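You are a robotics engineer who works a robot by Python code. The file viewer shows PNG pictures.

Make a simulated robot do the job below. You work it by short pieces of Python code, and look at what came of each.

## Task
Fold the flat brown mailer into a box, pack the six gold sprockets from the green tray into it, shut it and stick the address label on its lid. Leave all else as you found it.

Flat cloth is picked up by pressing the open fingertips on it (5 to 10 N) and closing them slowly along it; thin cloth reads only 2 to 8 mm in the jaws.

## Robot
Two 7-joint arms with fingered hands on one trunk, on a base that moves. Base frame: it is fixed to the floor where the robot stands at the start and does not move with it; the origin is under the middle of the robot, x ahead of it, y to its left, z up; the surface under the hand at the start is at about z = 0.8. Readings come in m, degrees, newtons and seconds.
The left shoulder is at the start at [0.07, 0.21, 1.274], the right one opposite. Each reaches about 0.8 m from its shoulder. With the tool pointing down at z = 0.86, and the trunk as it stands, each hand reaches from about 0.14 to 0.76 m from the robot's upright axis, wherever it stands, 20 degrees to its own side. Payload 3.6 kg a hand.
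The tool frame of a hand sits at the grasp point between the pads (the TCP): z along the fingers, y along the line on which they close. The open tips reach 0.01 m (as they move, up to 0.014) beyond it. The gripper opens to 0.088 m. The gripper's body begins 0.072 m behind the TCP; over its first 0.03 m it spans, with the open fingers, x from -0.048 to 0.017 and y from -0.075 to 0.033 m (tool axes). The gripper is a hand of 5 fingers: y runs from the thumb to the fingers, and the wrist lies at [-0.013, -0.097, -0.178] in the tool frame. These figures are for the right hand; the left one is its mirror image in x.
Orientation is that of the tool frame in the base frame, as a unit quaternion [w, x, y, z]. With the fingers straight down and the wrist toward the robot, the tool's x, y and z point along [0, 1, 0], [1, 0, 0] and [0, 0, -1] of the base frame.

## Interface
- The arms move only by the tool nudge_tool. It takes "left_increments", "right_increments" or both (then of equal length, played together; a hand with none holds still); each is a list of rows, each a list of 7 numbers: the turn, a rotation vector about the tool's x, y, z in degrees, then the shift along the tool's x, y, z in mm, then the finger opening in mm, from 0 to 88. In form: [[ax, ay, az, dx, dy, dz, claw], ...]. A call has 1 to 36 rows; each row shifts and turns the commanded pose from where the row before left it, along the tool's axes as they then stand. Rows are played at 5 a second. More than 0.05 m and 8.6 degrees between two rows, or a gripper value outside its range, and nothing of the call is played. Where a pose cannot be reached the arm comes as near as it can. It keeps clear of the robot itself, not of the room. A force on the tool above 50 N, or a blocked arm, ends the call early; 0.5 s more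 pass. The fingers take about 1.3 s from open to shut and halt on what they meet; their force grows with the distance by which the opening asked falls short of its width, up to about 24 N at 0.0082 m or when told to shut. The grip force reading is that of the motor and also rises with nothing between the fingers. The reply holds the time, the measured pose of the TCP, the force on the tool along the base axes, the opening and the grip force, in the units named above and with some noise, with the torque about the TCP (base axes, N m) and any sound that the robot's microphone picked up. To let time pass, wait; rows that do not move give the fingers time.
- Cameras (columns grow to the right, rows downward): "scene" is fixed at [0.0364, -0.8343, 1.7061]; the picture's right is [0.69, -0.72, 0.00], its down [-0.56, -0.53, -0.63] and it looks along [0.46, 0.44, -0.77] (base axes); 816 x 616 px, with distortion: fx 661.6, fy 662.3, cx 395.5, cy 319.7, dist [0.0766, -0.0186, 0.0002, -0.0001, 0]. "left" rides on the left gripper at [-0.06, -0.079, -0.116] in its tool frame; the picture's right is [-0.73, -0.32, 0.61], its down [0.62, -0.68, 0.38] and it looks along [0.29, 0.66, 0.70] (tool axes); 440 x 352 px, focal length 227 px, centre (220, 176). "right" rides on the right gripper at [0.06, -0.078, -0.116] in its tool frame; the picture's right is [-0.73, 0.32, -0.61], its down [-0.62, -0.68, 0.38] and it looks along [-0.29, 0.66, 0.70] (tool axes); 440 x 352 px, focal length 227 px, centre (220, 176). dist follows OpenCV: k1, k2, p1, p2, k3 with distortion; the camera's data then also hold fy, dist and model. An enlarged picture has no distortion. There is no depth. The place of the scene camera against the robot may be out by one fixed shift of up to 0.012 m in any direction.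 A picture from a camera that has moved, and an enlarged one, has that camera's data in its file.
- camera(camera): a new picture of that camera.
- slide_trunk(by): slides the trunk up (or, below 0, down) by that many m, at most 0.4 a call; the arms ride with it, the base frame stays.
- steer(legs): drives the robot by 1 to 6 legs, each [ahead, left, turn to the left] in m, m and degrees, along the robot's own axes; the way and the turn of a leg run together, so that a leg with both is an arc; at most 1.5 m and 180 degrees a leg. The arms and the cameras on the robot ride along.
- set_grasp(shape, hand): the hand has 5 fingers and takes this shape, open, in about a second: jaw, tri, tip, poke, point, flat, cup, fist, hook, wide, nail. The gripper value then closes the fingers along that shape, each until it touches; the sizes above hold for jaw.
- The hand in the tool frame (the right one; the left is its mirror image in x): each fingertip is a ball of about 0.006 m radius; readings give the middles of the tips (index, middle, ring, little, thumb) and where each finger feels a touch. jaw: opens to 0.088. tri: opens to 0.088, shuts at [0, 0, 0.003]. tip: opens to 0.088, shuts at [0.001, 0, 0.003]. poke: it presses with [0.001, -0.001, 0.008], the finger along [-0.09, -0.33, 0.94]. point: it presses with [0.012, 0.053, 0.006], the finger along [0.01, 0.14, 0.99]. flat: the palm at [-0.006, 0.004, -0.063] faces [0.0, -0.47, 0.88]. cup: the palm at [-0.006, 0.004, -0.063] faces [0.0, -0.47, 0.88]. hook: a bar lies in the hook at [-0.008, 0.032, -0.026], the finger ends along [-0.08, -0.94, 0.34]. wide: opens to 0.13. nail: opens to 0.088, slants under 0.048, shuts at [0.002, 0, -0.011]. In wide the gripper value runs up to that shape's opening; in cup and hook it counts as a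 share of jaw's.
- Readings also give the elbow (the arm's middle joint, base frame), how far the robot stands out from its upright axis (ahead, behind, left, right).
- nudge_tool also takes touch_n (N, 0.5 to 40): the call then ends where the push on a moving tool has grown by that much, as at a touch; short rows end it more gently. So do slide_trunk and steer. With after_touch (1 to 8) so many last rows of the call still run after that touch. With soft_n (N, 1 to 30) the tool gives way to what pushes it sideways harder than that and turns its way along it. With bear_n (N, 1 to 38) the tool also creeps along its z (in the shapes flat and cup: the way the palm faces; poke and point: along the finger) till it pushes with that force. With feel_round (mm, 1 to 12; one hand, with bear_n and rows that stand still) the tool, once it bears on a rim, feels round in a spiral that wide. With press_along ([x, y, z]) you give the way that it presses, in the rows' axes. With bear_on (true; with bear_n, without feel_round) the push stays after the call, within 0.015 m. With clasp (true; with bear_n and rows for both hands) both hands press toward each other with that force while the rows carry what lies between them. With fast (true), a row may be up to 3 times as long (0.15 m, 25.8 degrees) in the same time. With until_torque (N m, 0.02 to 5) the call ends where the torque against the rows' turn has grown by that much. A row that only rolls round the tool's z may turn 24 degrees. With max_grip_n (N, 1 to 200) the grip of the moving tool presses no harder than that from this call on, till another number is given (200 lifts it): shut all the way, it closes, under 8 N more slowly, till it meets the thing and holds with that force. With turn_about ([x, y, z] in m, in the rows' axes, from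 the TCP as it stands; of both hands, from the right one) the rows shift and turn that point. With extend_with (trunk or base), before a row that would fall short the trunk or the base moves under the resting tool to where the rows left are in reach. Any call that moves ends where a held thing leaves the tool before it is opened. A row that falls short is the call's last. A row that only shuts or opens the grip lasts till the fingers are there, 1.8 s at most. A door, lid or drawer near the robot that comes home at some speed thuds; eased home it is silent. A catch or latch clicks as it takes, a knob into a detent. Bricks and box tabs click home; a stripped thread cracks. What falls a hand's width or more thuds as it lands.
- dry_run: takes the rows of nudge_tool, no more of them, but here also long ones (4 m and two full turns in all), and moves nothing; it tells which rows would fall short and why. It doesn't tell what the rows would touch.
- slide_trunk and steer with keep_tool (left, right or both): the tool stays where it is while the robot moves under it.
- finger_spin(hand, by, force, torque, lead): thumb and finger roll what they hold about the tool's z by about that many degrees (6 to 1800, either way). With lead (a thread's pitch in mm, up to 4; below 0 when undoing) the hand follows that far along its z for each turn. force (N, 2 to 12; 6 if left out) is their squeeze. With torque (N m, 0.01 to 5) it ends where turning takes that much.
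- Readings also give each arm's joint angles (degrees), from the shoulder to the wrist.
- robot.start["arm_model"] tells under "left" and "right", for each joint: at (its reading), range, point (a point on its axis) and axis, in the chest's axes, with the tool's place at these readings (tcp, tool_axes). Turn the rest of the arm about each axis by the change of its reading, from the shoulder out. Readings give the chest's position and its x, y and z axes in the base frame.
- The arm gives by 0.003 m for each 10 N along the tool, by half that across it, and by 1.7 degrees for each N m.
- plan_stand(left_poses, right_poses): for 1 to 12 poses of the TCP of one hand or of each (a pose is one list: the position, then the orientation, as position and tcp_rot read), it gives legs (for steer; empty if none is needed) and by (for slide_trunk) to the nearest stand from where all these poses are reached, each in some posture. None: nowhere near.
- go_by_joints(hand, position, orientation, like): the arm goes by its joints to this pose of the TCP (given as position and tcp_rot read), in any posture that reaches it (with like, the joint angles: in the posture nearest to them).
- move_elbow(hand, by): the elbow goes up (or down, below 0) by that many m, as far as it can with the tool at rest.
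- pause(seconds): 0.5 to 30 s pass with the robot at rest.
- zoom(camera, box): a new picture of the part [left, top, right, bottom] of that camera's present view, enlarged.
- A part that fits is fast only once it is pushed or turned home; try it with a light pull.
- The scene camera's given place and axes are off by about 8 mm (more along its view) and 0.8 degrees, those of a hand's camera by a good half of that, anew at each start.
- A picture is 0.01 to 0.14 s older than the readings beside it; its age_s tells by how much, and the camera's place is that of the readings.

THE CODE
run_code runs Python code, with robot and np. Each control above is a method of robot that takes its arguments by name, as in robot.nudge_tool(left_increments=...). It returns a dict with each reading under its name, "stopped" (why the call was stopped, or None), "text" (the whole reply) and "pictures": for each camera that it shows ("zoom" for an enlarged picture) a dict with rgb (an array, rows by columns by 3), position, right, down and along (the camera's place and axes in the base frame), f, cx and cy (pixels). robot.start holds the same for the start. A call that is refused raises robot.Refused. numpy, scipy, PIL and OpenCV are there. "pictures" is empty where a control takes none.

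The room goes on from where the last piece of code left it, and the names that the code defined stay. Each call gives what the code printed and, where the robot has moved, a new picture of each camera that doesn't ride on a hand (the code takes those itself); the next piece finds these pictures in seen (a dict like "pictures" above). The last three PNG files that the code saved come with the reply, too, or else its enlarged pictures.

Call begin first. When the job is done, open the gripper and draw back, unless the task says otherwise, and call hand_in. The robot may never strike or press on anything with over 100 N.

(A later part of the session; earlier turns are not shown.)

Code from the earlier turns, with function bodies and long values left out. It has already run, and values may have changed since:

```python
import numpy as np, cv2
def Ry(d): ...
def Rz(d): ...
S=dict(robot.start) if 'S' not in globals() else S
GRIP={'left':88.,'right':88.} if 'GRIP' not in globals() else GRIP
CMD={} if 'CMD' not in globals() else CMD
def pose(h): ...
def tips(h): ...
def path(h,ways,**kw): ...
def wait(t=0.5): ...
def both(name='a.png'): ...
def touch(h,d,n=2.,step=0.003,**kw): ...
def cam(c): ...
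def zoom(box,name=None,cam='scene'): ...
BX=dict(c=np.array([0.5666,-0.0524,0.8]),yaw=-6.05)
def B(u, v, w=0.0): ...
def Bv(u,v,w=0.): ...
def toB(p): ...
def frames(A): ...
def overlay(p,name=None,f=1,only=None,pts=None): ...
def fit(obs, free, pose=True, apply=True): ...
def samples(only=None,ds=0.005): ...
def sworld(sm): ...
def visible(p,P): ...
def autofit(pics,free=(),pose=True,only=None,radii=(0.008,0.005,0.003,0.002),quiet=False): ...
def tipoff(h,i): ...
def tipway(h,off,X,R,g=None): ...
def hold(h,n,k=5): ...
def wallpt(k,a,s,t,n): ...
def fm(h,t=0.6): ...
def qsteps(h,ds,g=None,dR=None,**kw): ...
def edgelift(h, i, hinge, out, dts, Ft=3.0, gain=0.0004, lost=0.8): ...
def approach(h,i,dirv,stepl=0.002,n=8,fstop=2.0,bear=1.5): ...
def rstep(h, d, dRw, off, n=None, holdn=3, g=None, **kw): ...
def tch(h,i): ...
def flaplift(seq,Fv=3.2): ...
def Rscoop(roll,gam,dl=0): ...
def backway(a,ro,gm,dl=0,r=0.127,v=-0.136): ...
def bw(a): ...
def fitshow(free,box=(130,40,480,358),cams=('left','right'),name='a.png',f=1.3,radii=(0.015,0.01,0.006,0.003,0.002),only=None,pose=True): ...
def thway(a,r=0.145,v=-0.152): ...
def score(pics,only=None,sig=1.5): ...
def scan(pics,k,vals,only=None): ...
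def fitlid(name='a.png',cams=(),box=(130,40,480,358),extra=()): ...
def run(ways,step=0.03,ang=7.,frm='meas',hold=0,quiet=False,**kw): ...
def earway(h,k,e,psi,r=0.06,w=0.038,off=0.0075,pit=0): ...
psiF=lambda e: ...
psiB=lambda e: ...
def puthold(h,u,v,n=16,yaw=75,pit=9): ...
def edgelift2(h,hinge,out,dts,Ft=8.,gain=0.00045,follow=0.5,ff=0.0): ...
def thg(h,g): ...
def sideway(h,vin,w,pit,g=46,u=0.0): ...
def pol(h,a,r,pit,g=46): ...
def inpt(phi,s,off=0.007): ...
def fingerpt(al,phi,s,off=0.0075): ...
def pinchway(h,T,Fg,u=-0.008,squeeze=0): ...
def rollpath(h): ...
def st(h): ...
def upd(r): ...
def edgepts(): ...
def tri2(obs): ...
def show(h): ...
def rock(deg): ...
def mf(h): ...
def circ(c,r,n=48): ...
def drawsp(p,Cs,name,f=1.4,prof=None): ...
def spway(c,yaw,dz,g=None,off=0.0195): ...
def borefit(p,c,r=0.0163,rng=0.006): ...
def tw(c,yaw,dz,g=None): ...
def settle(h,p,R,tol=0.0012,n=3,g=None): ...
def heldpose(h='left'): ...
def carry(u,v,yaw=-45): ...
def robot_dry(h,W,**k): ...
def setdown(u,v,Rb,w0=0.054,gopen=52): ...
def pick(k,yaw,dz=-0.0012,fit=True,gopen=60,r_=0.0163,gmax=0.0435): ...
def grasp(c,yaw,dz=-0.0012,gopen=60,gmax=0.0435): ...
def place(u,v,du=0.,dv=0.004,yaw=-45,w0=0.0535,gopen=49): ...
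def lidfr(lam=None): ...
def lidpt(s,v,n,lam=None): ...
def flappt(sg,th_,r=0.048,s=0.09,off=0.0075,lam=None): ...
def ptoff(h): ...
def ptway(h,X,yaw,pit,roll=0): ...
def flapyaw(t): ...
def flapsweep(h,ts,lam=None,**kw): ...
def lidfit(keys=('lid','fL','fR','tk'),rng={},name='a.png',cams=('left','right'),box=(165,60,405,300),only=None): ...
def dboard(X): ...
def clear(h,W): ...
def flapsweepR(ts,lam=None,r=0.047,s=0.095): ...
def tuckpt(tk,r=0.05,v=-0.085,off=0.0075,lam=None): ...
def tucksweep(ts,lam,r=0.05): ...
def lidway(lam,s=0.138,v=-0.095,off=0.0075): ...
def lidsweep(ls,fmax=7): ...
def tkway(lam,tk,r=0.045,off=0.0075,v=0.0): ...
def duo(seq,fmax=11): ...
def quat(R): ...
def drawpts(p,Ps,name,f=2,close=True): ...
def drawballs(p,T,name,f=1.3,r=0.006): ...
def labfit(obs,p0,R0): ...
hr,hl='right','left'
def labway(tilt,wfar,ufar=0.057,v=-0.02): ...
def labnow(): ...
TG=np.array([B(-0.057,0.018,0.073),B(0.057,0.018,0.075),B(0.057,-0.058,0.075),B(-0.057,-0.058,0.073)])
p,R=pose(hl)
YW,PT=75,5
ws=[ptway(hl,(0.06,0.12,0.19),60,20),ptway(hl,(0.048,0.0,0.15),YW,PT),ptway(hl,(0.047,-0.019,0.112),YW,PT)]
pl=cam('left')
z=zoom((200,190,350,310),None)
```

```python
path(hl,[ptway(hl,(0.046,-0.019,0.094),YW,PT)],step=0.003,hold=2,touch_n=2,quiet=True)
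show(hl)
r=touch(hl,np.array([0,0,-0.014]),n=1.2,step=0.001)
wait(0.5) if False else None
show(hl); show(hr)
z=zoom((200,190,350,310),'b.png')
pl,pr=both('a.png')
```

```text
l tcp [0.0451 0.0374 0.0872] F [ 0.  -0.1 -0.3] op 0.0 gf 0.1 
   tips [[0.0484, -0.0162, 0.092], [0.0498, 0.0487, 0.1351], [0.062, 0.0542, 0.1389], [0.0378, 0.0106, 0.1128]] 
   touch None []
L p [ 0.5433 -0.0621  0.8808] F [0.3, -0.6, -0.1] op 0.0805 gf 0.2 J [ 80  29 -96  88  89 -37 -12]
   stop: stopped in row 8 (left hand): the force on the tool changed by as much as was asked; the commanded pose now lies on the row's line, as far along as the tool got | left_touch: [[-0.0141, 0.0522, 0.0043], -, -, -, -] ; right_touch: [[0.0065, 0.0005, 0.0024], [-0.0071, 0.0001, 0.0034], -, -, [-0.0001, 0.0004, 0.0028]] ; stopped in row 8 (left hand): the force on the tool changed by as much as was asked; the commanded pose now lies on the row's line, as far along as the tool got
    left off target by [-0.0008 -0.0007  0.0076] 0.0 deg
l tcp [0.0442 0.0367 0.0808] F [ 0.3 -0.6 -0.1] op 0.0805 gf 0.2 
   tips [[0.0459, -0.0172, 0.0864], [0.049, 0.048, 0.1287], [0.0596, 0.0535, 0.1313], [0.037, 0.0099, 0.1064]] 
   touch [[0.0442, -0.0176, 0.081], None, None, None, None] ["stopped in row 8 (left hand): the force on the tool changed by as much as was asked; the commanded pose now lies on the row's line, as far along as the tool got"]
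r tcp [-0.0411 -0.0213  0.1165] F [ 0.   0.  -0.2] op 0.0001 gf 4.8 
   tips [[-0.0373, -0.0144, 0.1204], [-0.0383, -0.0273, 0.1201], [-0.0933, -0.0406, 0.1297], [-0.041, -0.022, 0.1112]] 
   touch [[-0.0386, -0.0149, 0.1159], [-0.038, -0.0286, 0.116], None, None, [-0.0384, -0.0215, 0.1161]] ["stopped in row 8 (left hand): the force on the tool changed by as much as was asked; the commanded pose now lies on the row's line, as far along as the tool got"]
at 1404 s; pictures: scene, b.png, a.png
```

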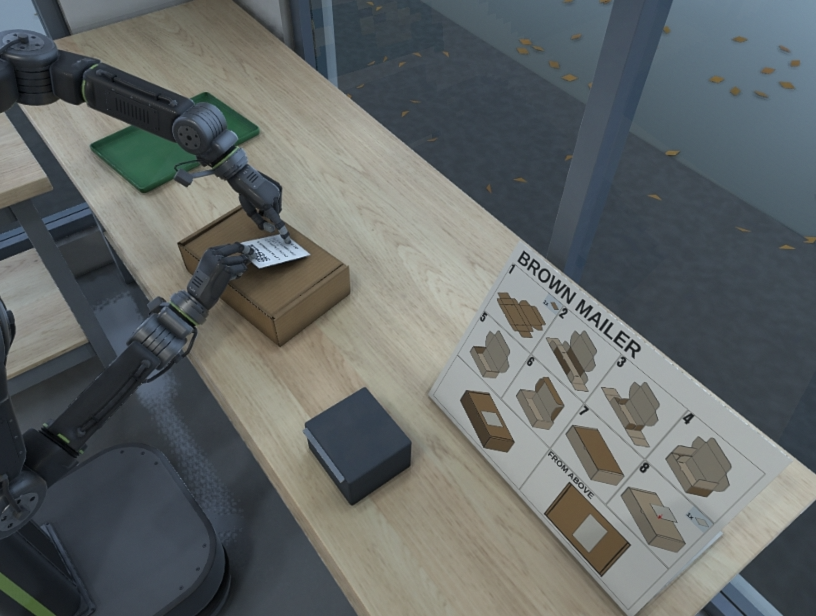

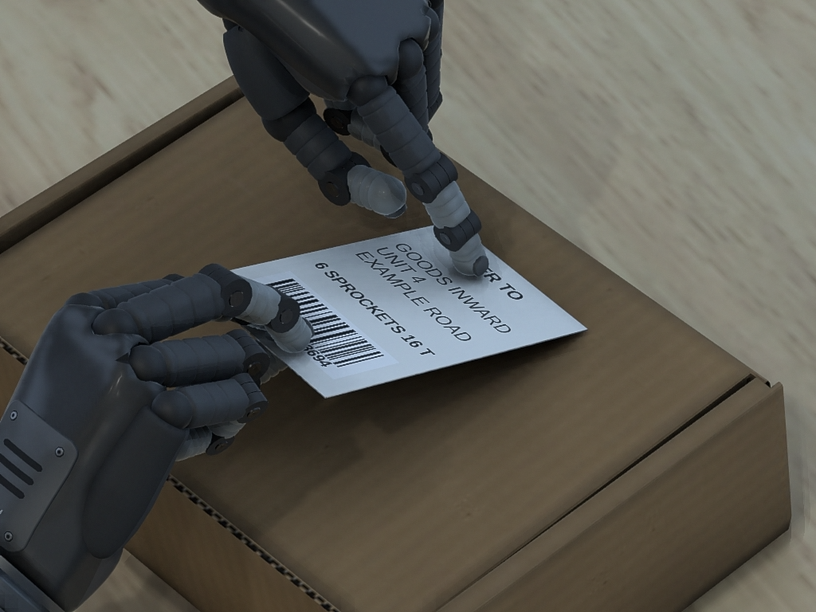

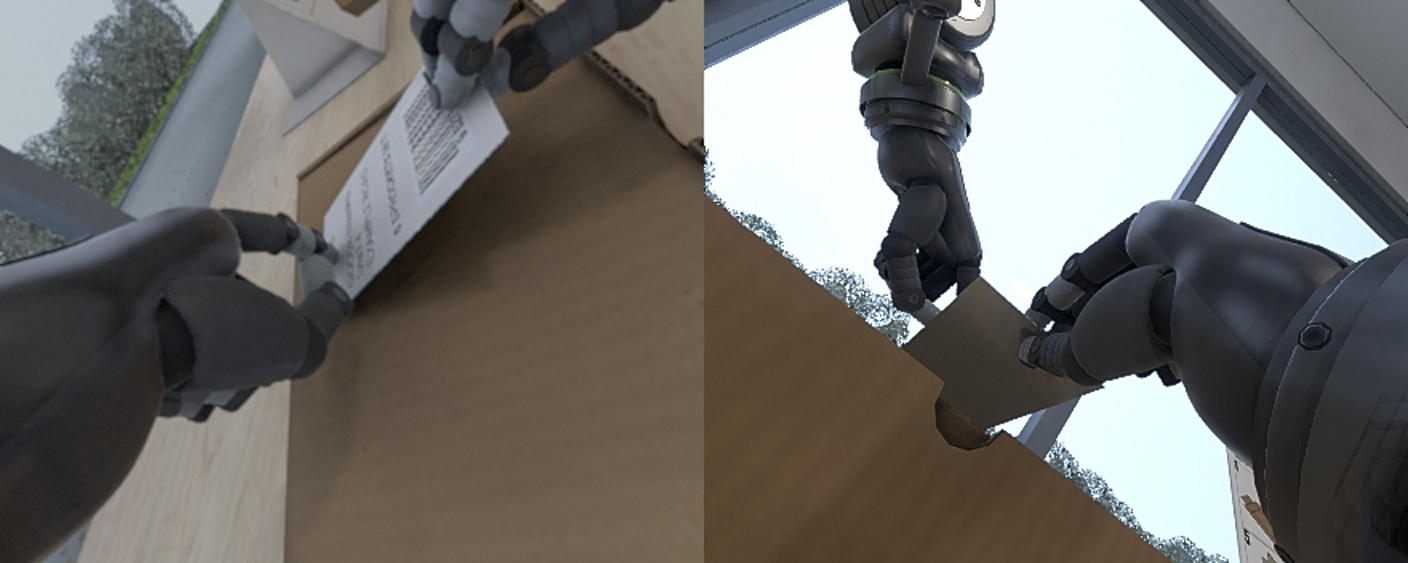

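```python
def bear(h,n,rows=6,on=True,d=np.array([0,0,-1.])):
    p,R=pose(h); a=(R.T@d).tolist()
    kw={h+'_increments':[[0,0,0,0,0,0,float(GRIP[h])]]*rows}
    if on: kw['bear_on']=True
    r=upd(robot.nudge_tool(bear_n=n,press_along=a,**kw)); CMD[h]=pose(h); return r
r=bear(hl,2,6); print(r['text'][-500:])
show(hl); show(hr)
p0,R0=pose(hr)
off=np.array([0,0,0.003])
P0=toB(p0+R0@off); print('pinch',P0)
Rb=Rz(BX['yaw'])
def rw(P,dp,g=None):
    R1=Rb@Ry(dp)@Rb.T@R0
    return (B(*P)-R1@off,R1,g)
ws=[rw((-0.042,P0[1],0.107),6),rw((-0.0445,P0[1],0.099),12)]
print(robot_dry(hr,ws)['text'][:300])
for w in ws+[rw((-0.046,P0[1],0.089),24),rw((-0.07,P0[1],0.089),24)]:
    print('cam',toB(w[0]+w[1]@np.array([0.06,-0.078,-0.116])).round(3),'wrist',toB(w[0]+w[1]@np.array([-0.013,-0.097,-0.178])).round(3),'body',toB(w[0]+w[1]@np.array([0,-0.075,-0.085])).round(3))
```

```text
01, 0.0028], [-0.0074, 0.0001, 0.0023], -, -, [0.0004, 0.0006, 0.0036]]
right_joint angles: [-19.7, -0.7, -18.5, 116.7, 30.2, 14.6, -43.2]
right_elbow: [-0.0298, -0.1845, 0.8655]
left joints allow a turn about the tool's z of: [60.0, -150.0]
trunk travel left (down, up): [-0.7, 0.24]
robot x, y, heading: [-0.0026, 0.0149, -7.2]
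stands out: [0.601, 0.267, 0.402, 0.267]
chest position: [0.0025, 0.0125, 1.1639]
chest axes: [[0.9924, -0.123, -0.0019], [0.123, 0.9924, -0.0004], [0.0019, 0.0001, 1.0]]
l tcp [0.0436 0.0367 0.081 ] F [ 0.2 -0.   1.2] op 0.0 gf 0.0 
   tips [[0.0453, -0.0176, 0.0863], [0.0483, 0.0481, 0.1288], [0.059, 0.0536, 0.1315], [0.0364, 0.01, 0.1067]] 
   touch [[0.0438, -0.0181, 0.0814], None, None, None, None] []
r tcp [-0.0412 -0.0212  0.1164] F [-0.3 -0.1 -0.2] op 0.0001 gf 5.3 
   tips [[-0.0374, -0.0143, 0.1203], [-0.0384, -0.0272, 0.12], [-0.0934, -0.0403, 0.1297], [-0.0402, -0.0214, 0.1104]] 
   touch [[-0.0381, -0.0142, 0.1161], [-0.0392, -0.0287, 0.1163], None, None, [-0.0376, -0.021, 0.1159]] []
pinch [-0.0384 -0.0214  0.1155]
every row is in reach
right fingertips at the last pose, as now bent (base frame): [[0.457, -0.114, 0.903], [0.457, -0.128, 0.903], [0.404, -0.14, 0.924], [0.399, -0.15, 0.926], [0.452, -0.121, 0.894]]
cam [-0.181  0.04   0.079] wrist [-0.247 -0.032  0.091] body [-0.153 -0.022  0.073]
cam [-0.186  0.04   0.086] wrist [-0.25  -0.032  0.104] body [-0.158 -0.022  0.077]
cam [-0.187  0.04   0.105] wrist [-0.246 -0.032  0.137] body [-0.162 -0.022  0.091]
cam [-0.211  0.04   0.105] wrist [-0.27  -0.032  0.137] body [-0.186 -0.022  0.091]
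at 1405 s; pictures: scene
```

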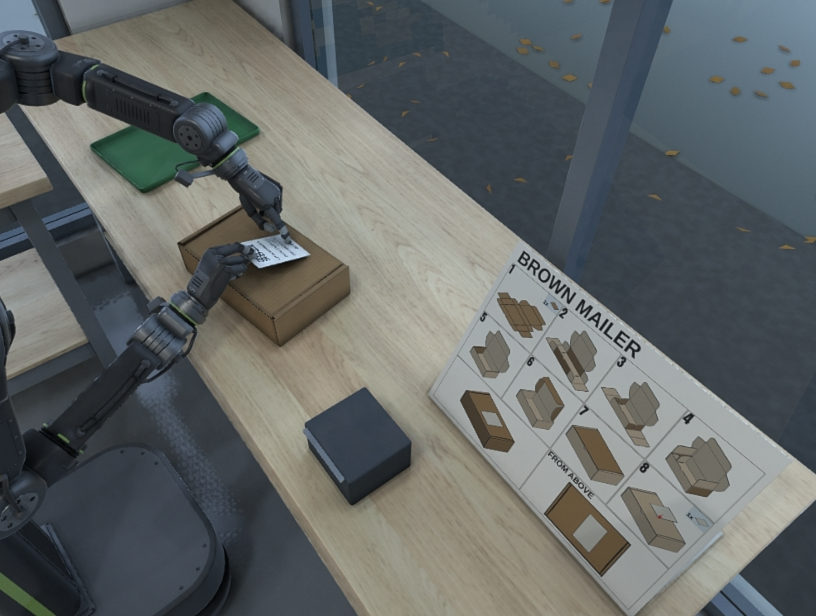

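```python
path(hr,ws,step=0.0015,ang=1.2,hold=4,touch_n=4)
show(hl); show(hr)
z=zoom((200,190,350,310),'b.png')
pl,pr=both('a.png')
```

```text
R p [ 0.4512 -0.1221  0.9008] F [0.1, -0.2, 0.0] op 0.0001 gf 5.2 J [ -15   13  -29  123  105   25 -110]
   stop: None | left_mean force: [0.14, 0.33, 1.27] ; left_touch: [[-0.0119, 0.0523, 0.0038], -, -, -, -] ; right_mean force: [0.12, -0.25, 0.07] ; right_touch: [[0.0069, 0.0014, 0.0045], [-0.0069, -0.0003, 0.0039], -, -, [0.0001, -0.0006, 0.001]]
l tcp [0.0444 0.037  0.0777] F [0.1 0.3 1.3] op 0.0 gf 0.0 
   tips [[0.0473, -0.0167, 0.0823], [0.0491, 0.0484, 0.1255], [0.0598, 0.0539, 0.1282], [0.0372, 0.0103, 0.1034]] 
   touch [[0.0465, -0.0167, 0.0785], None, None, None, None] []
r tcp [-0.048  -0.023   0.1008] F [ 0.1 -0.3  0.1] op 0.0001 gf 5.2 
   tips [[-0.0435, -0.0161, 0.1038], [-0.0445, -0.029, 0.1038], [-0.0963, -0.0419, 0.1248], [-0.0485, -0.0231, 0.0955]] 
   touch [[-0.0433, -0.0163, 0.0993], [-0.0449, -0.0301, 0.0991], None, None, [-0.0475, -0.023, 0.0998]] []
at 1410 s; pictures: scene, b.png, a.png
```

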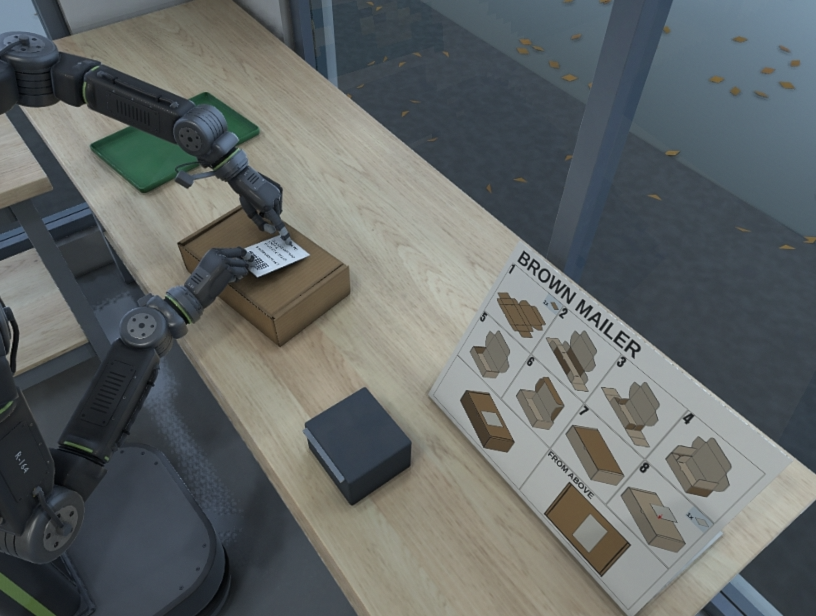

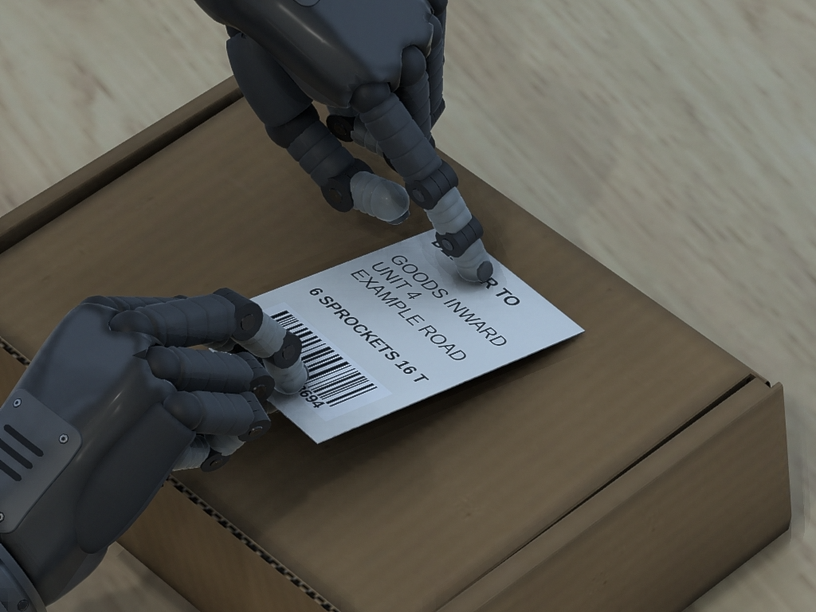

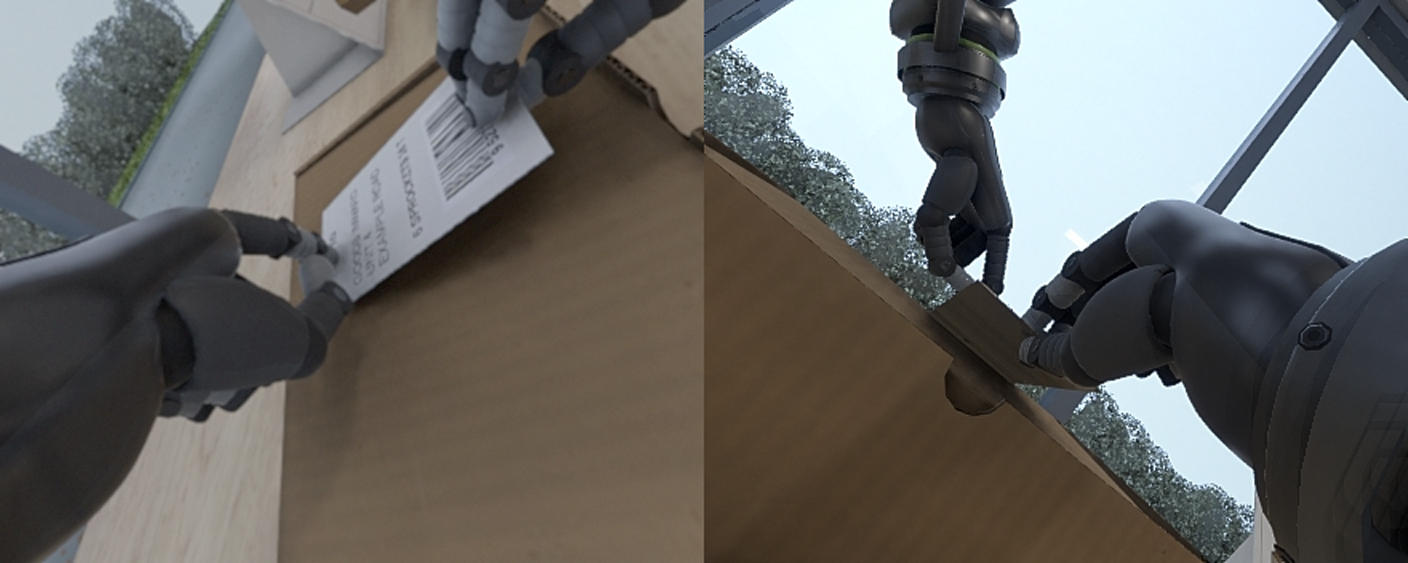

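```python
offT=np.array([0,-0.0115,0.003])
def rt(P,dp,g=None):
    R1=Rb@Ry(dp)@Rb.T@R0
    return (B(*P)-R1@offT,R1,g)
p,R=pose(hr)
path(hr,[(p,R,11.)],hold=4,quiet=True)
show(hr)
ws=[rt((-0.050,-0.0225,0.089),18,11.),rt((-0.050,-0.0225,0.084),24,11.)]
print(robot_dry(hr,ws)['text'][:300])
path(hr,ws,step=0.0015,ang=1.2,hold=4,touch_n=3)
show(hl); show(hr)
z=zoom((200,190,350,310),'b.png')
pl,pr=both('a.png')
```

```text
r tcp [-0.048  -0.0227  0.1008] F [ 0.1  0.  -0.2] op 0.0103 gf 0.0 
   tips [[-0.0394, -0.0153, 0.1089], [-0.0398, -0.0286, 0.1093], [-0.091, -0.0421, 0.1198], [-0.0518, -0.0234, 0.089]] 
   touch None []
every row is in reach
right fingertips at the last pose, as now bent (base frame): [[0.465, -0.112, 0.9], [0.465, -0.126, 0.901], [0.417, -0.139, 0.921], [0.412, -0.149, 0.925], [0.45, -0.121, 0.883]]
R p [ 0.4554 -0.1205  0.8936] F [-0.3, -0.2, -0.4] op 0.0103 gf 0.0 J [  -8   19  -35  127  133   41 -130]
   stop: None | left_mean force: [-0.02, 0.08, 1.8] ; left_touch: [[-0.0116, 0.0521, 0.0046], -, -, -, -] ; right_mean force: [0.01, -0.05, -0.27]
l tcp [0.0451 0.0347 0.0778] F [-0.   0.1  1.8] op 0.0806 gf 0.1 
   tips [[0.0469, -0.0184, 0.0831], [0.0498, 0.0461, 0.1256], [0.0605, 0.0516, 0.1283], [0.0379, 0.008, 0.1035]] 
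   touch [[0.0475, -0.0188, 0.0778], None, None, None, None] []
r tcp [-0.0438 -0.0214  0.0936] F [ 0.  -0.1 -0.3] op 0.0103 gf 0.0 
   tips [[-0.0337, -0.014, 0.0998], [-0.0341, -0.0273, 0.1002], [-0.082, -0.0411, 0.1208], [-0.0502, -0.0223, 0.0821]] 
   touch None []
at 1416 s; pictures: scene, b.png, a.png
```

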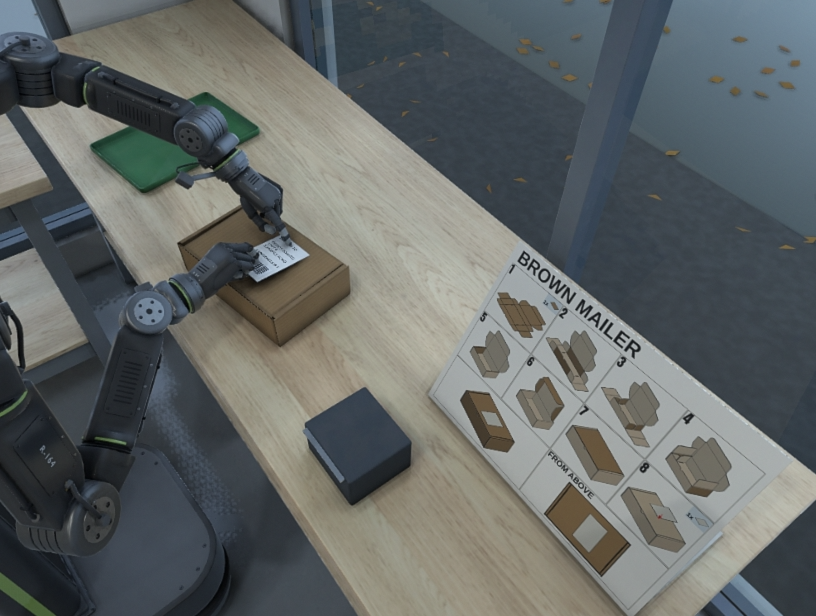

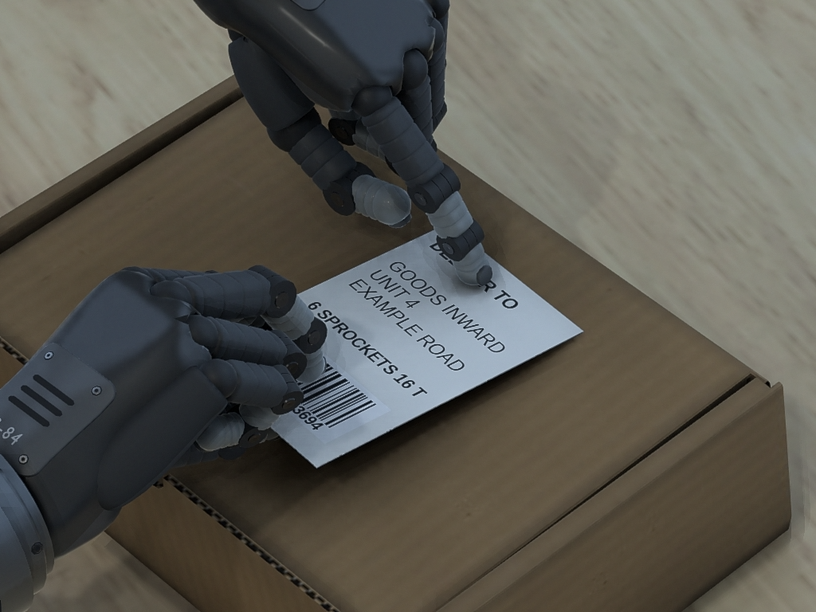

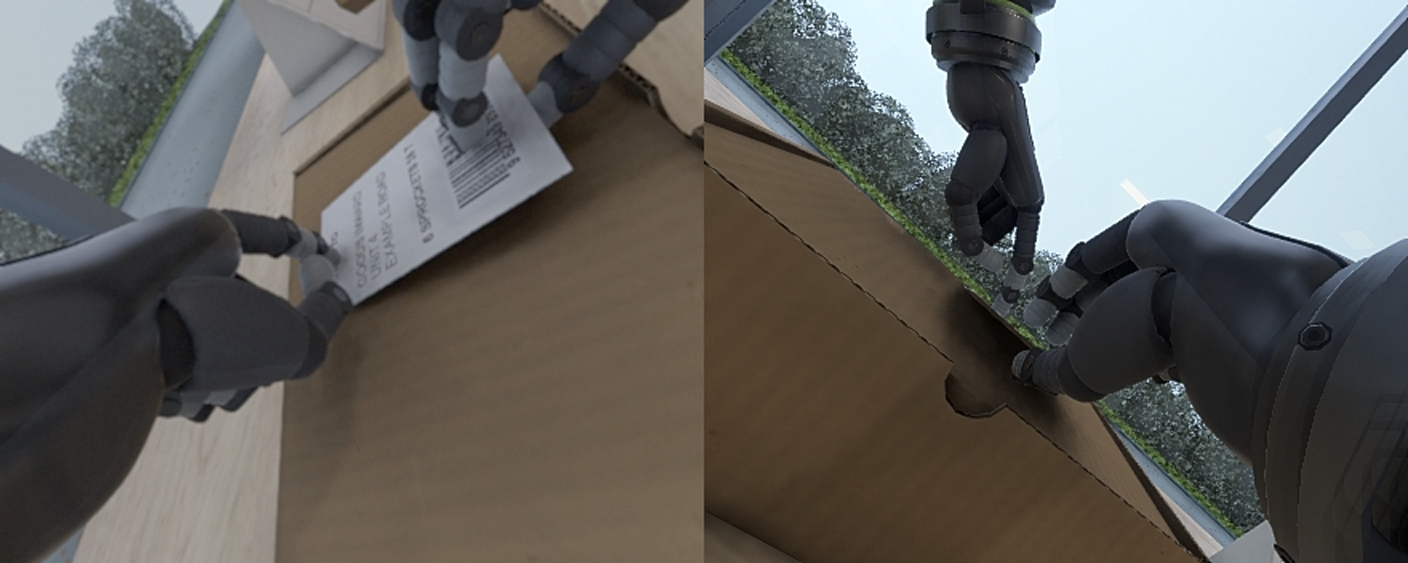

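```python
ws=[rt((-0.062,-0.0225,0.084),24,11.),rt((-0.075,-0.0225,0.088),24,11.)]
print(robot_dry(hr,ws)['text'][:300])
path(hr,ws,step=0.0015,ang=1.2,hold=4,touch_n=3)
show(hl); show(hr)
z=zoom((200,190,350,310),'b.png')
pl,pr=both('a.png')
```

```text
every row is in reach
right fingertips at the last pose, as now bent (base frame): [[0.44, -0.113, 0.904], [0.44, -0.127, 0.905], [0.392, -0.139, 0.926], [0.387, -0.149, 0.93], [0.424, -0.121, 0.887]]
R p [ 0.4305 -0.1205  0.8968] F [-0.3, -0.1, -0.6] op 0.0104 gf 0.0 J [ -11   20  -36  132  131   43 -130]
   stop: None | left_mean force: [0.36, 0.14, 1.41] ; left_touch: [[-0.0121, 0.052, 0.0045], -, -, -, -] ; right_mean force: [-0.09, -0.33, -0.14]
l tcp [0.0441 0.036  0.0748] F [0.4 0.1 1.4] op 0.0806 gf 0.0 
   tips [[0.0463, -0.0184, 0.0796], [0.0488, 0.0474, 0.1226], [0.0595, 0.0529, 0.1253], [0.0369, 0.0093, 0.1005]] 
   touch [[0.046, -0.0176, 0.0749], None, None, None, None] []
r tcp [-0.0687 -0.0214  0.0968] F [-0.1 -0.3 -0.1] op 0.0104 gf 0.0 
   tips [[-0.0586, -0.0139, 0.1029], [-0.059, -0.0272, 0.1034], [-0.1069, -0.0408, 0.1242], [-0.0751, -0.0221, 0.0859]] 
   touch None []
at 1420 s; pictures: scene, b.png, a.png
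```

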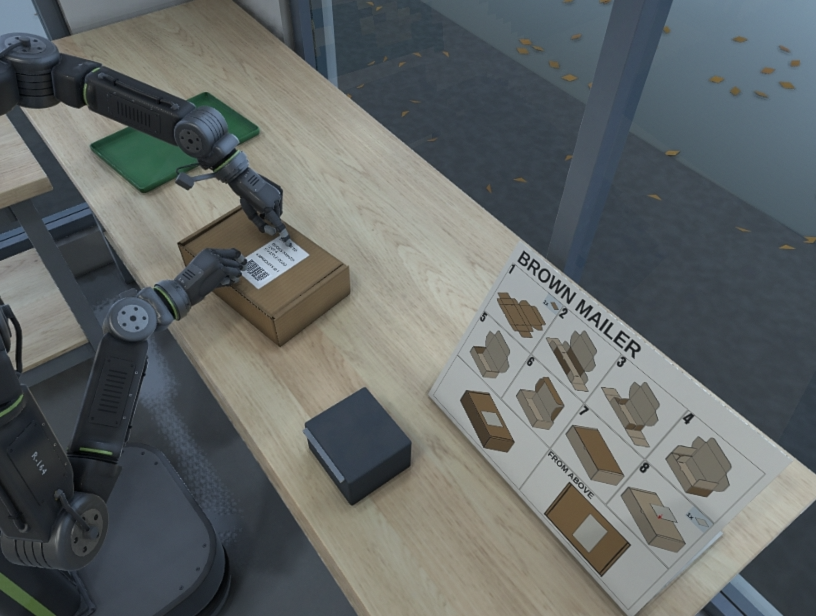

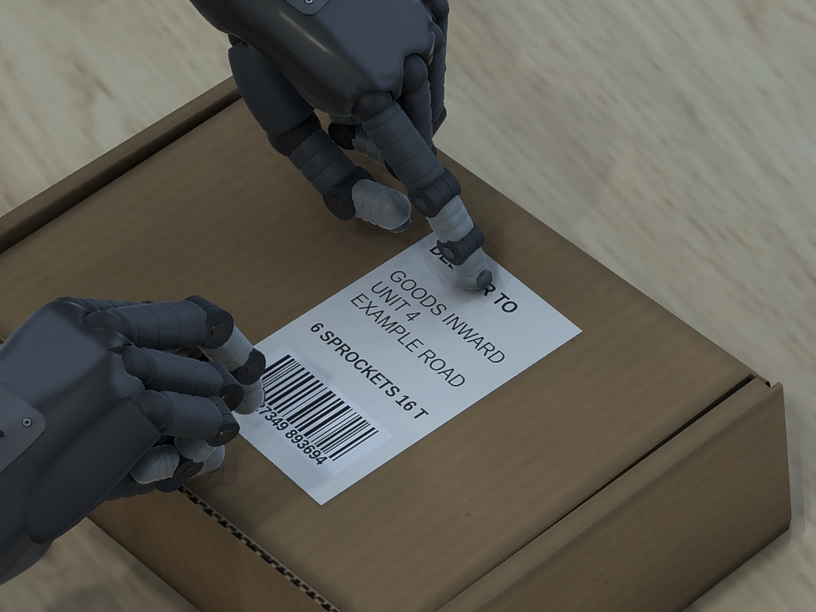

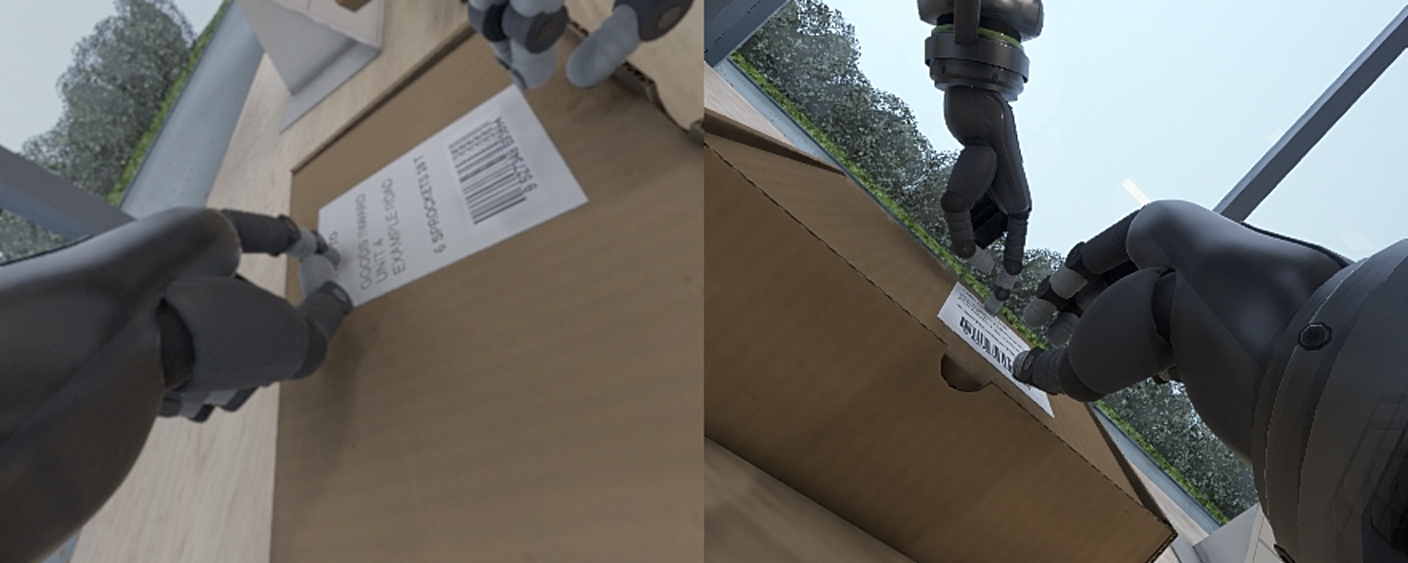

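```python
ws=[rt((-0.08,-0.0225,0.12),24,11.),rt((-0.07,-0.10,0.19),24,30.),rt((-0.06,-0.20,0.22),24,40.)]
print(robot_dry(hr,ws)['text'][:300]); clear(hr,ws)
path(hr,ws,step=0.012,ang=4,hold=2,touch_n=4)
r=bear(hl,7,14,on=False)
show(hl); print(r['text'][:600])
z=zoom((170,190,360,350),'b.png')
```

```text
right hand would fall short: row 2, 3 (row 2: joint 4 at its end (1 is at the shoulder); short by 0.047 m and 0.0 degrees; another posture of the arm reaches the last pose; with extend_with the robot looks for a place from which the rows are in reach)
right fingertips at the last pose, as now bent (
wrist [ 0.227 -0.132  0.977] dist [np.float64(0.49), np.float64(0.505), np.float64(0.395)]
wrist [ 0.237 -0.209  1.047] dist [np.float64(0.459), np.float64(0.461), np.float64(0.354)]
wrist [ 0.248 -0.309  1.077] dist [np.float64(0.411), np.float64(0.395), np.float64(0.296)]
R p [ 0.4316 -0.1655  0.971 ] F [1.1, -0.2, 0.1] op 0.0238 gf 0.0 J [  -5   29  -29  144  151   54 -139]
   stop: None | left_touch: [[-0.011, 0.0517, 0.0037], -, -, -, -] ; right hand out of reach, approached as far as the arm can: row 9 (row 9: joint 4 at its end (1 is at the shoulder); short by 0.009 m and 0.0 degrees)
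    right off target by [-0.0136  0.1329 -0.0596] 0.1 deg
Traceback (most recent call last):
  File "code196", line 3, in <module>
    path(hr,ws,step=0.012,ang=4,hold=2,touch_n=4)
    ~~~~^^^^^^^^^^^^^^^^^^^^^^^^^^^^^^^^^^^^^^^^^
  File "code69", line 20, in run
    if bad and STRICT: raise RuntimeError('fell short')
                       ^^^^^^^^^^^^^^^^^^^^^^^^^^^^^^^^
RuntimeError: fell short
at 1425 s; pictures: scene
```

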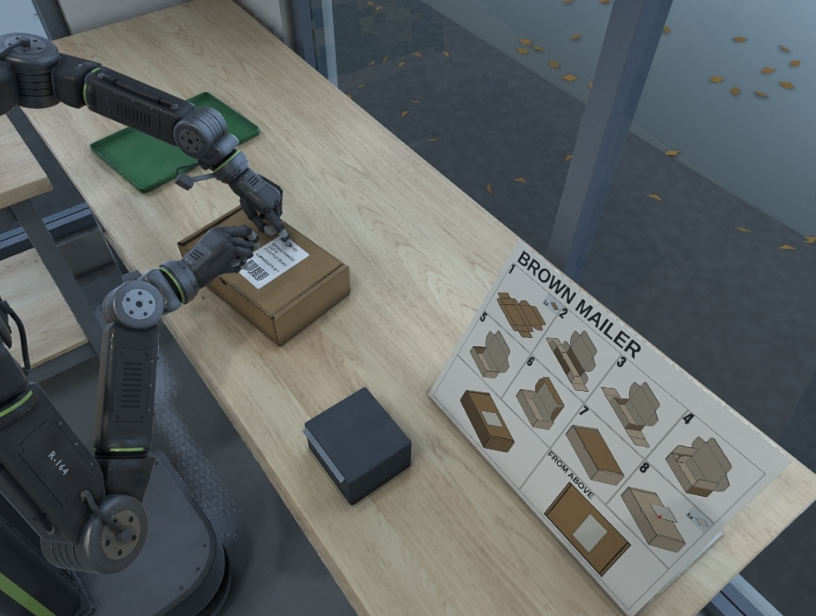

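```python
for ws in [[rt((-0.05,-0.10,0.16),12,30.),rt((-0.02,-0.22,0.17),0,30.)],
           [rt((-0.04,-0.10,0.16),24,30.),rt((0.0,-0.22,0.16),20,30.)],
           [rt((-0.04,-0.10,0.16),10,30.),rt((-0.01,-0.24,0.19),-5,30.)]]:
    print(robot_dry(hr,ws)['text'].split('\n')[0][:300]); clear(hr,ws[-1:])
    w=ws[-1]; print('cam',toB(w[0]+w[1]@np.array([0.06,-0.078,-0.116])).round(3))
```

```text
every row is in reach
wrist [ 0.281 -0.329  0.944] dist [np.float64(0.317), np.float64(0.315), np.float64(0.239)]
cam [-0.152 -0.158  0.138]
every row is in reach
wrist [ 0.304 -0.329  1.003] dist [np.float64(0.326), np.float64(0.319), np.float64(0.218)]
cam [-0.135 -0.158  0.175]
every row is in reach
wrist [ 0.294 -0.349  0.946] dist [np.float64(0.298), np.float64(0.296), np.float64(0.229)]
cam [-0.139 -0.178  0.147]
at 1425 s; pictures: scene
```

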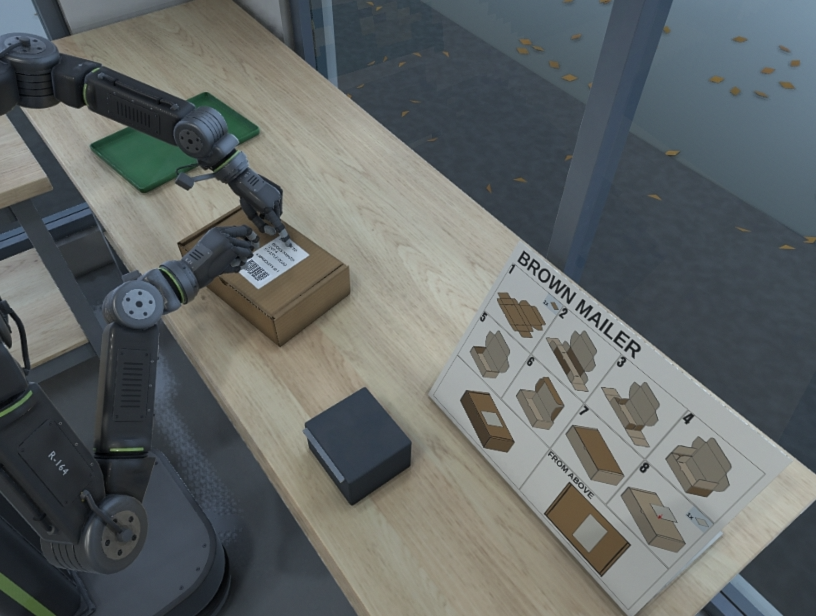

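```python
ws=[rt((-0.04,-0.10,0.16),24,30.),rt((0.0,-0.24,0.17),20,30.)]
t=robot_dry(hr,ws)['text']; assert t.startswith('every'),t
path(hr,ws,step=0.012,ang=4,hold=2,touch_n=4)
show(hl)
r=bear(hl,7,14,on=False)
show(hl); print(r['text'][:700])
z=zoom((170,190,360,350),'b.png')
```

```text
R p [ 0.5039 -0.3365  0.9819] F [0.3, -0.5, 1.1] op 0.0307 gf 0.0 J [   0   63  -18  125  153   31 -100]
   stop: None | left_mean force: [0.14, 0.22, 2.02] ; left_touch: [[-0.0113, 0.0512, 0.0043], -, -, -, -] ; right_mean force: [0.13, -0.24, 0.16]
l tcp [0.0443 0.0356 0.075 ] F [0.1 0.2 2. ] op 0.0 gf 0.0 
   tips [[0.046, -0.0189, 0.0803], [0.0491, 0.047, 0.1228], [0.0597, 0.0524, 0.1255], [0.037, 0.0089, 0.1007]] 
   touch [[0.0466, -0.017, 0.0752], None, None, None, None] []
l tcp [0.0436 0.0359 0.073 ] F [-0.4  1.3  5.9] op 0.0 gf 0.1 
   tips [[0.0455, -0.0185, 0.0788], [0.0483, 0.0478, 0.1207], [0.0589, 0.0533, 0.1233], [0.0364, 0.0094, 0.0989]] 
   touch [[0.0464, -0.0199, 0.0744], None, None, None, None] []
time: 1437.0
left_position: [0.5427, -0.0629, 0.873]
left_tcp_rot: [0.049, 0.99, 0.133, 0.008]
left_force: [0.4, 0.6, 7.9]
left_mean force: [-0.36, 1.3, 5.87]
left_wrist_torque: [-0.45, -0.01, -0.02]
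left_opening: 0.0
left_gripper_force: 0.1
left_shape: point
left_fingertips: [[-0.0124, 0.0533, -0.0006], [0.0077, -0.0055, -0.0485], [0.0194, -0.0078, -0.0513], [0.0302, -0.0086, -0.0559], [-0.0138, 0.0261, -0.0235]]
left_touch: [[-0.0119, 0.0544, 0.004], -, -, -, -]
left_joint angles: [78.2, 29.0, -95.4, 87.1, 89.3, -36.3, -13.6]
left_elbow: [0.3859, 0.3011, 1.1038]
right_position: [0.5035, -0.3363, 0.9822]
right_tcp_rot: [0.335, 0.623, 0.645, 0.291]
right_force: [-0.1, 0.1, -0.1]
right_mean f
at 1437 s; pictures: scene, b.png
```

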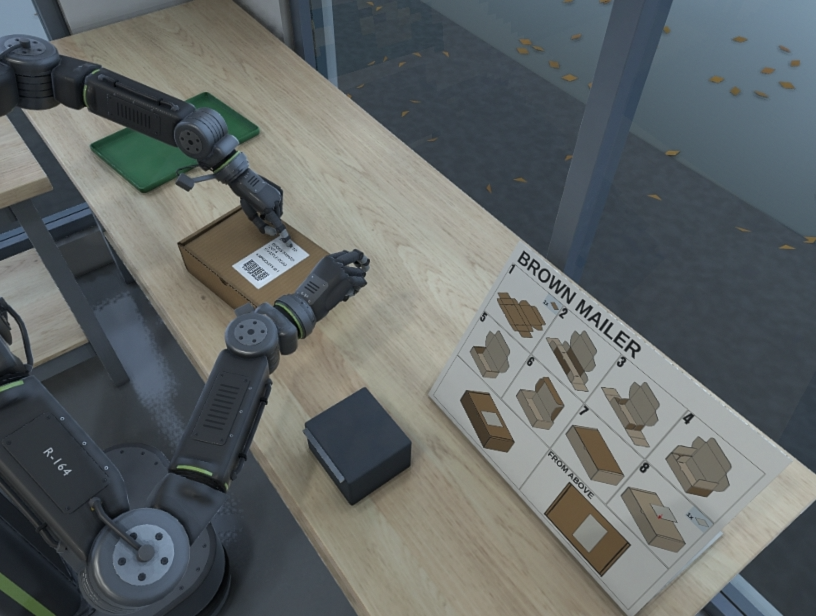

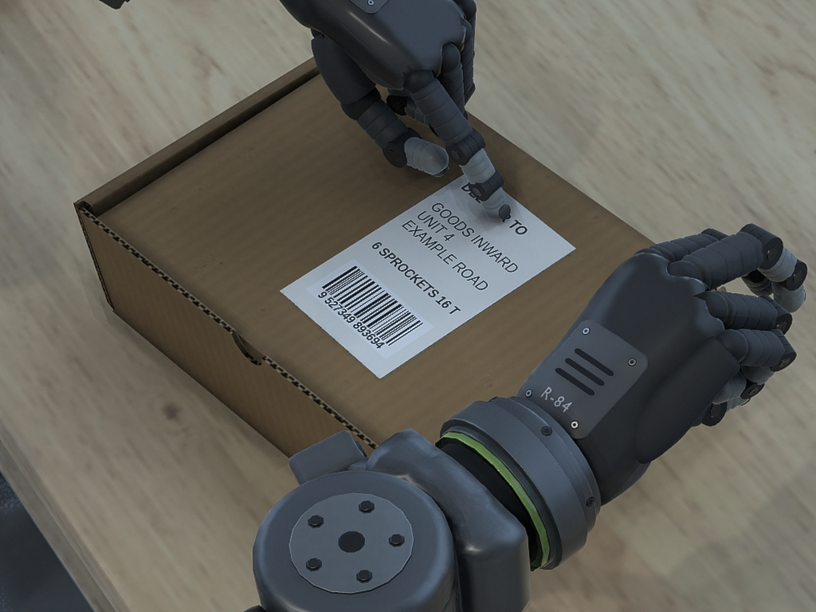

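```python
def press(u,v,n=7,rows=10):
    p,R=pose(hl)
    up_=(p+np.array([0,0,0.012]),R)
    ws=[up_,ptway(hl,(u,v,0.091),YW,PT),ptway(hl,(u,v,0.085),YW,PT)]
    t=robot_dry(hl,ws)['text']; assert t.startswith('every'),t
    path(hl,ws,step=0.006,ang=3,hold=1,quiet=True)
    r=touch(hl,np.array([0,0,-0.014]),n=3,step=0.001,quiet=True)
    r=bear(hl,n,rows,on=False)
    p,R=pose(hl); tt=S['left_touch'][0]
    print((u,v),'tip',toB(tips(hl)[0]).round(4),'F',np.round(S['left_force'],1),'mean',mf(hl).round(1),[l for l in r['text'].split('\n') if 'heard' in l or 'stopped' in l], [i for i,x in enumerate(S['left_touch']) if x is not None])
press(0.003,-0.019,8,14)
z=zoom((200,200,340,310),'b.png')
```

```text
(0.003, -0.019) tip [ 0.0045 -0.0191  0.0784] F [-0.6  1.7  8. ] mean [-0.3  1.7  6.8] [] [0]
at 1445 s; pictures: scene, b.png
```

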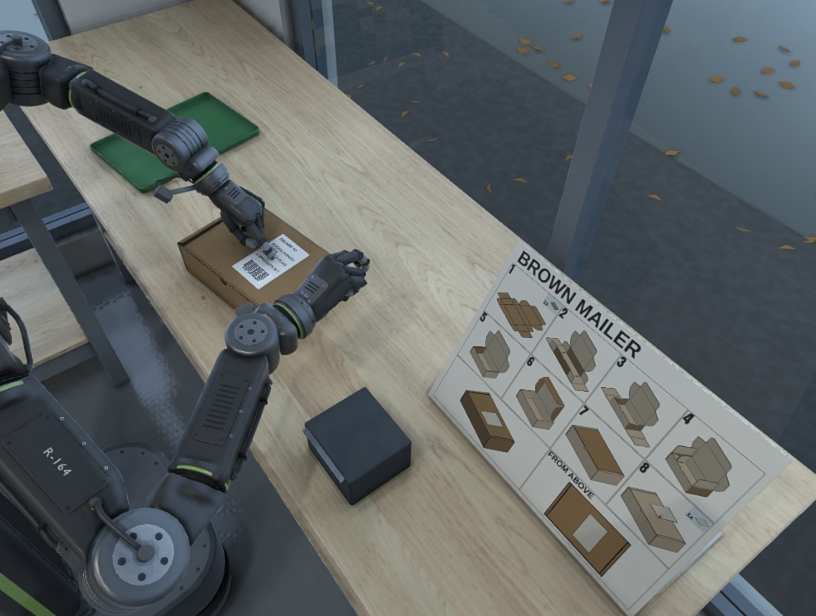

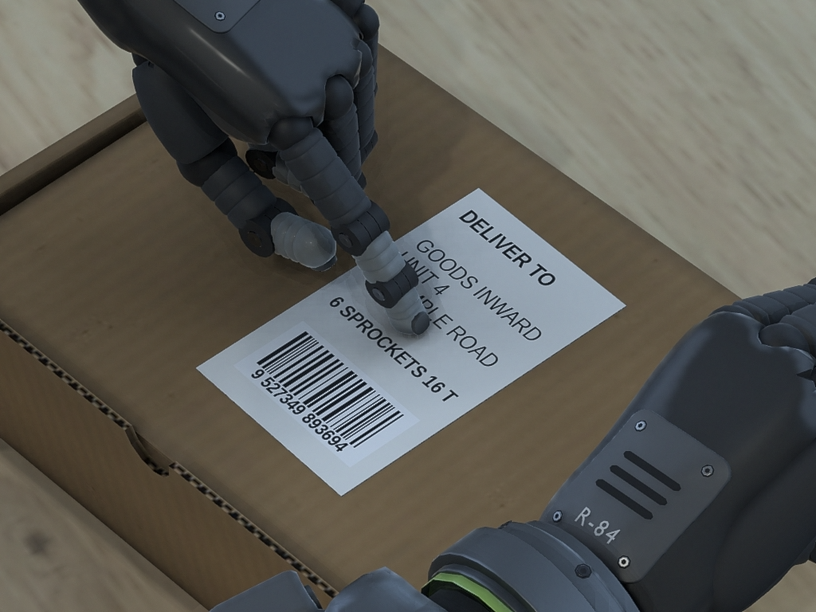

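```python
for u,v in [(-0.043,-0.019),(-0.043,0.007),(-0.043,-0.046),(-0.014,-0.046),(0.016,-0.046),(0.046,-0.046),(0.046,0.007),(0.016,0.007),(-0.014,0.007),(-0.02,-0.019),(0.024,-0.019)]:
    press(u,v,7,10)
z=zoom((200,200,340,310),'b.png')
```

```text
(-0.043, -0.019) tip [-0.0418 -0.0169  0.0754] F [-0.9  2.4  6.9] mean [-0.6  1.3  5.3] [] [0]
(-0.043, 0.007) tip [-0.0426  0.0074  0.0749] F [-0.8  1.5  8.5] mean [0.2 0.7 5.5] [] [0]
(-0.043, -0.046) tip [-0.0436 -0.0454  0.077 ] F [ 0.8 -0.3  7.1] mean [0.3 0.8 5.8] [] [0]
(-0.014, -0.046) tip [-0.0142 -0.0449  0.0795] F [-0.3  0.9  6.6] mean [-0.6  0.7  6. ] [] [0]
(0.016, -0.046) tip [ 0.0178 -0.0442  0.0776] F [ 0.2 -0.1  6.5] mean [0.1 1.3 6. ] [] [0]
(0.046, -0.046) tip [ 0.0447 -0.044   0.0777] F [-1.   0.8  7. ] mean [-0.4  0.7  5.7] [] [0]
(0.046, 0.007) tip [0.0463 0.0063 0.0782] F [-1.1  1.2  7.9] mean [-0.3  0.8  5.3] [] [0]
(0.016, 0.007) tip [0.0158 0.0072 0.078 ] F [-0.2  3.   7.4] mean [-0.3  0.5  5.2] [] [0]
(-0.014, 0.007) tip [-0.0158  0.0082  0.0774] F [-0.1  1.4  6.5] mean [-0.1  1.1  5.8] [] [0]
(-0.02, -0.019) tip [-0.0196 -0.0194  0.0775] F [-0.9  0.9  6.8] mean [-0.6  0.8  5.4] [] [0]
(0.024, -0.019) tip [ 0.0249 -0.0171  0.078 ] F [0.7 0.9 7.1] mean [-0.1  0.5  5.9] [] [0]
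at 1515 s; pictures: scene, b.png
```

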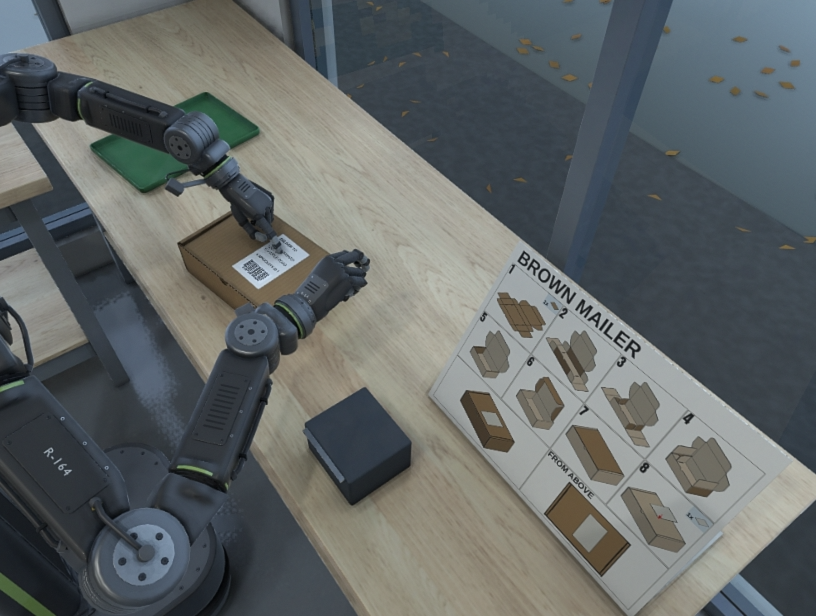

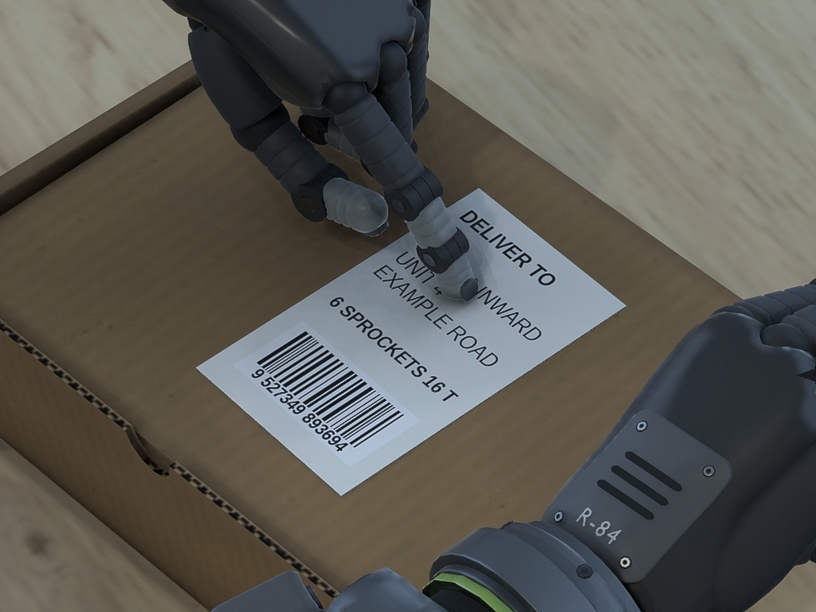

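```python
def rub(d,n=3,step=0.0015):
    p,R=pose(hl); k=int(np.ceil(np.linalg.norm(d)/step)); s=(R.T@d/k*1000).tolist()
    rows=[[0,0,0]+s+[float(GRIP[hl])]]*k+[[0,0,0,0,0,0,float(GRIP[hl])]]*2
    r=upd(robot.nudge_tool(left_increments=rows,bear_n=n,press_along=(R.T@np.array([0,0,-1.])).tolist())); CMD[hl]=pose(hl)
    print('tip',toB(tips(hl)[0]).round(4),'F',np.round(S['left_force'],1),r['stopped'])
bear(hl,3,8,on=False)
z0=zoom((200,200,340,310),'a.png')
rub(Bv(-0.012,0,0))
z1=zoom((200,200,340,310),'b.png')
```

```text
tip [ 0.0128 -0.0158  0.0792] F [ 0.5 -0.5  3.4] None
at 1520 s; pictures: scene, a.png, b.png
```

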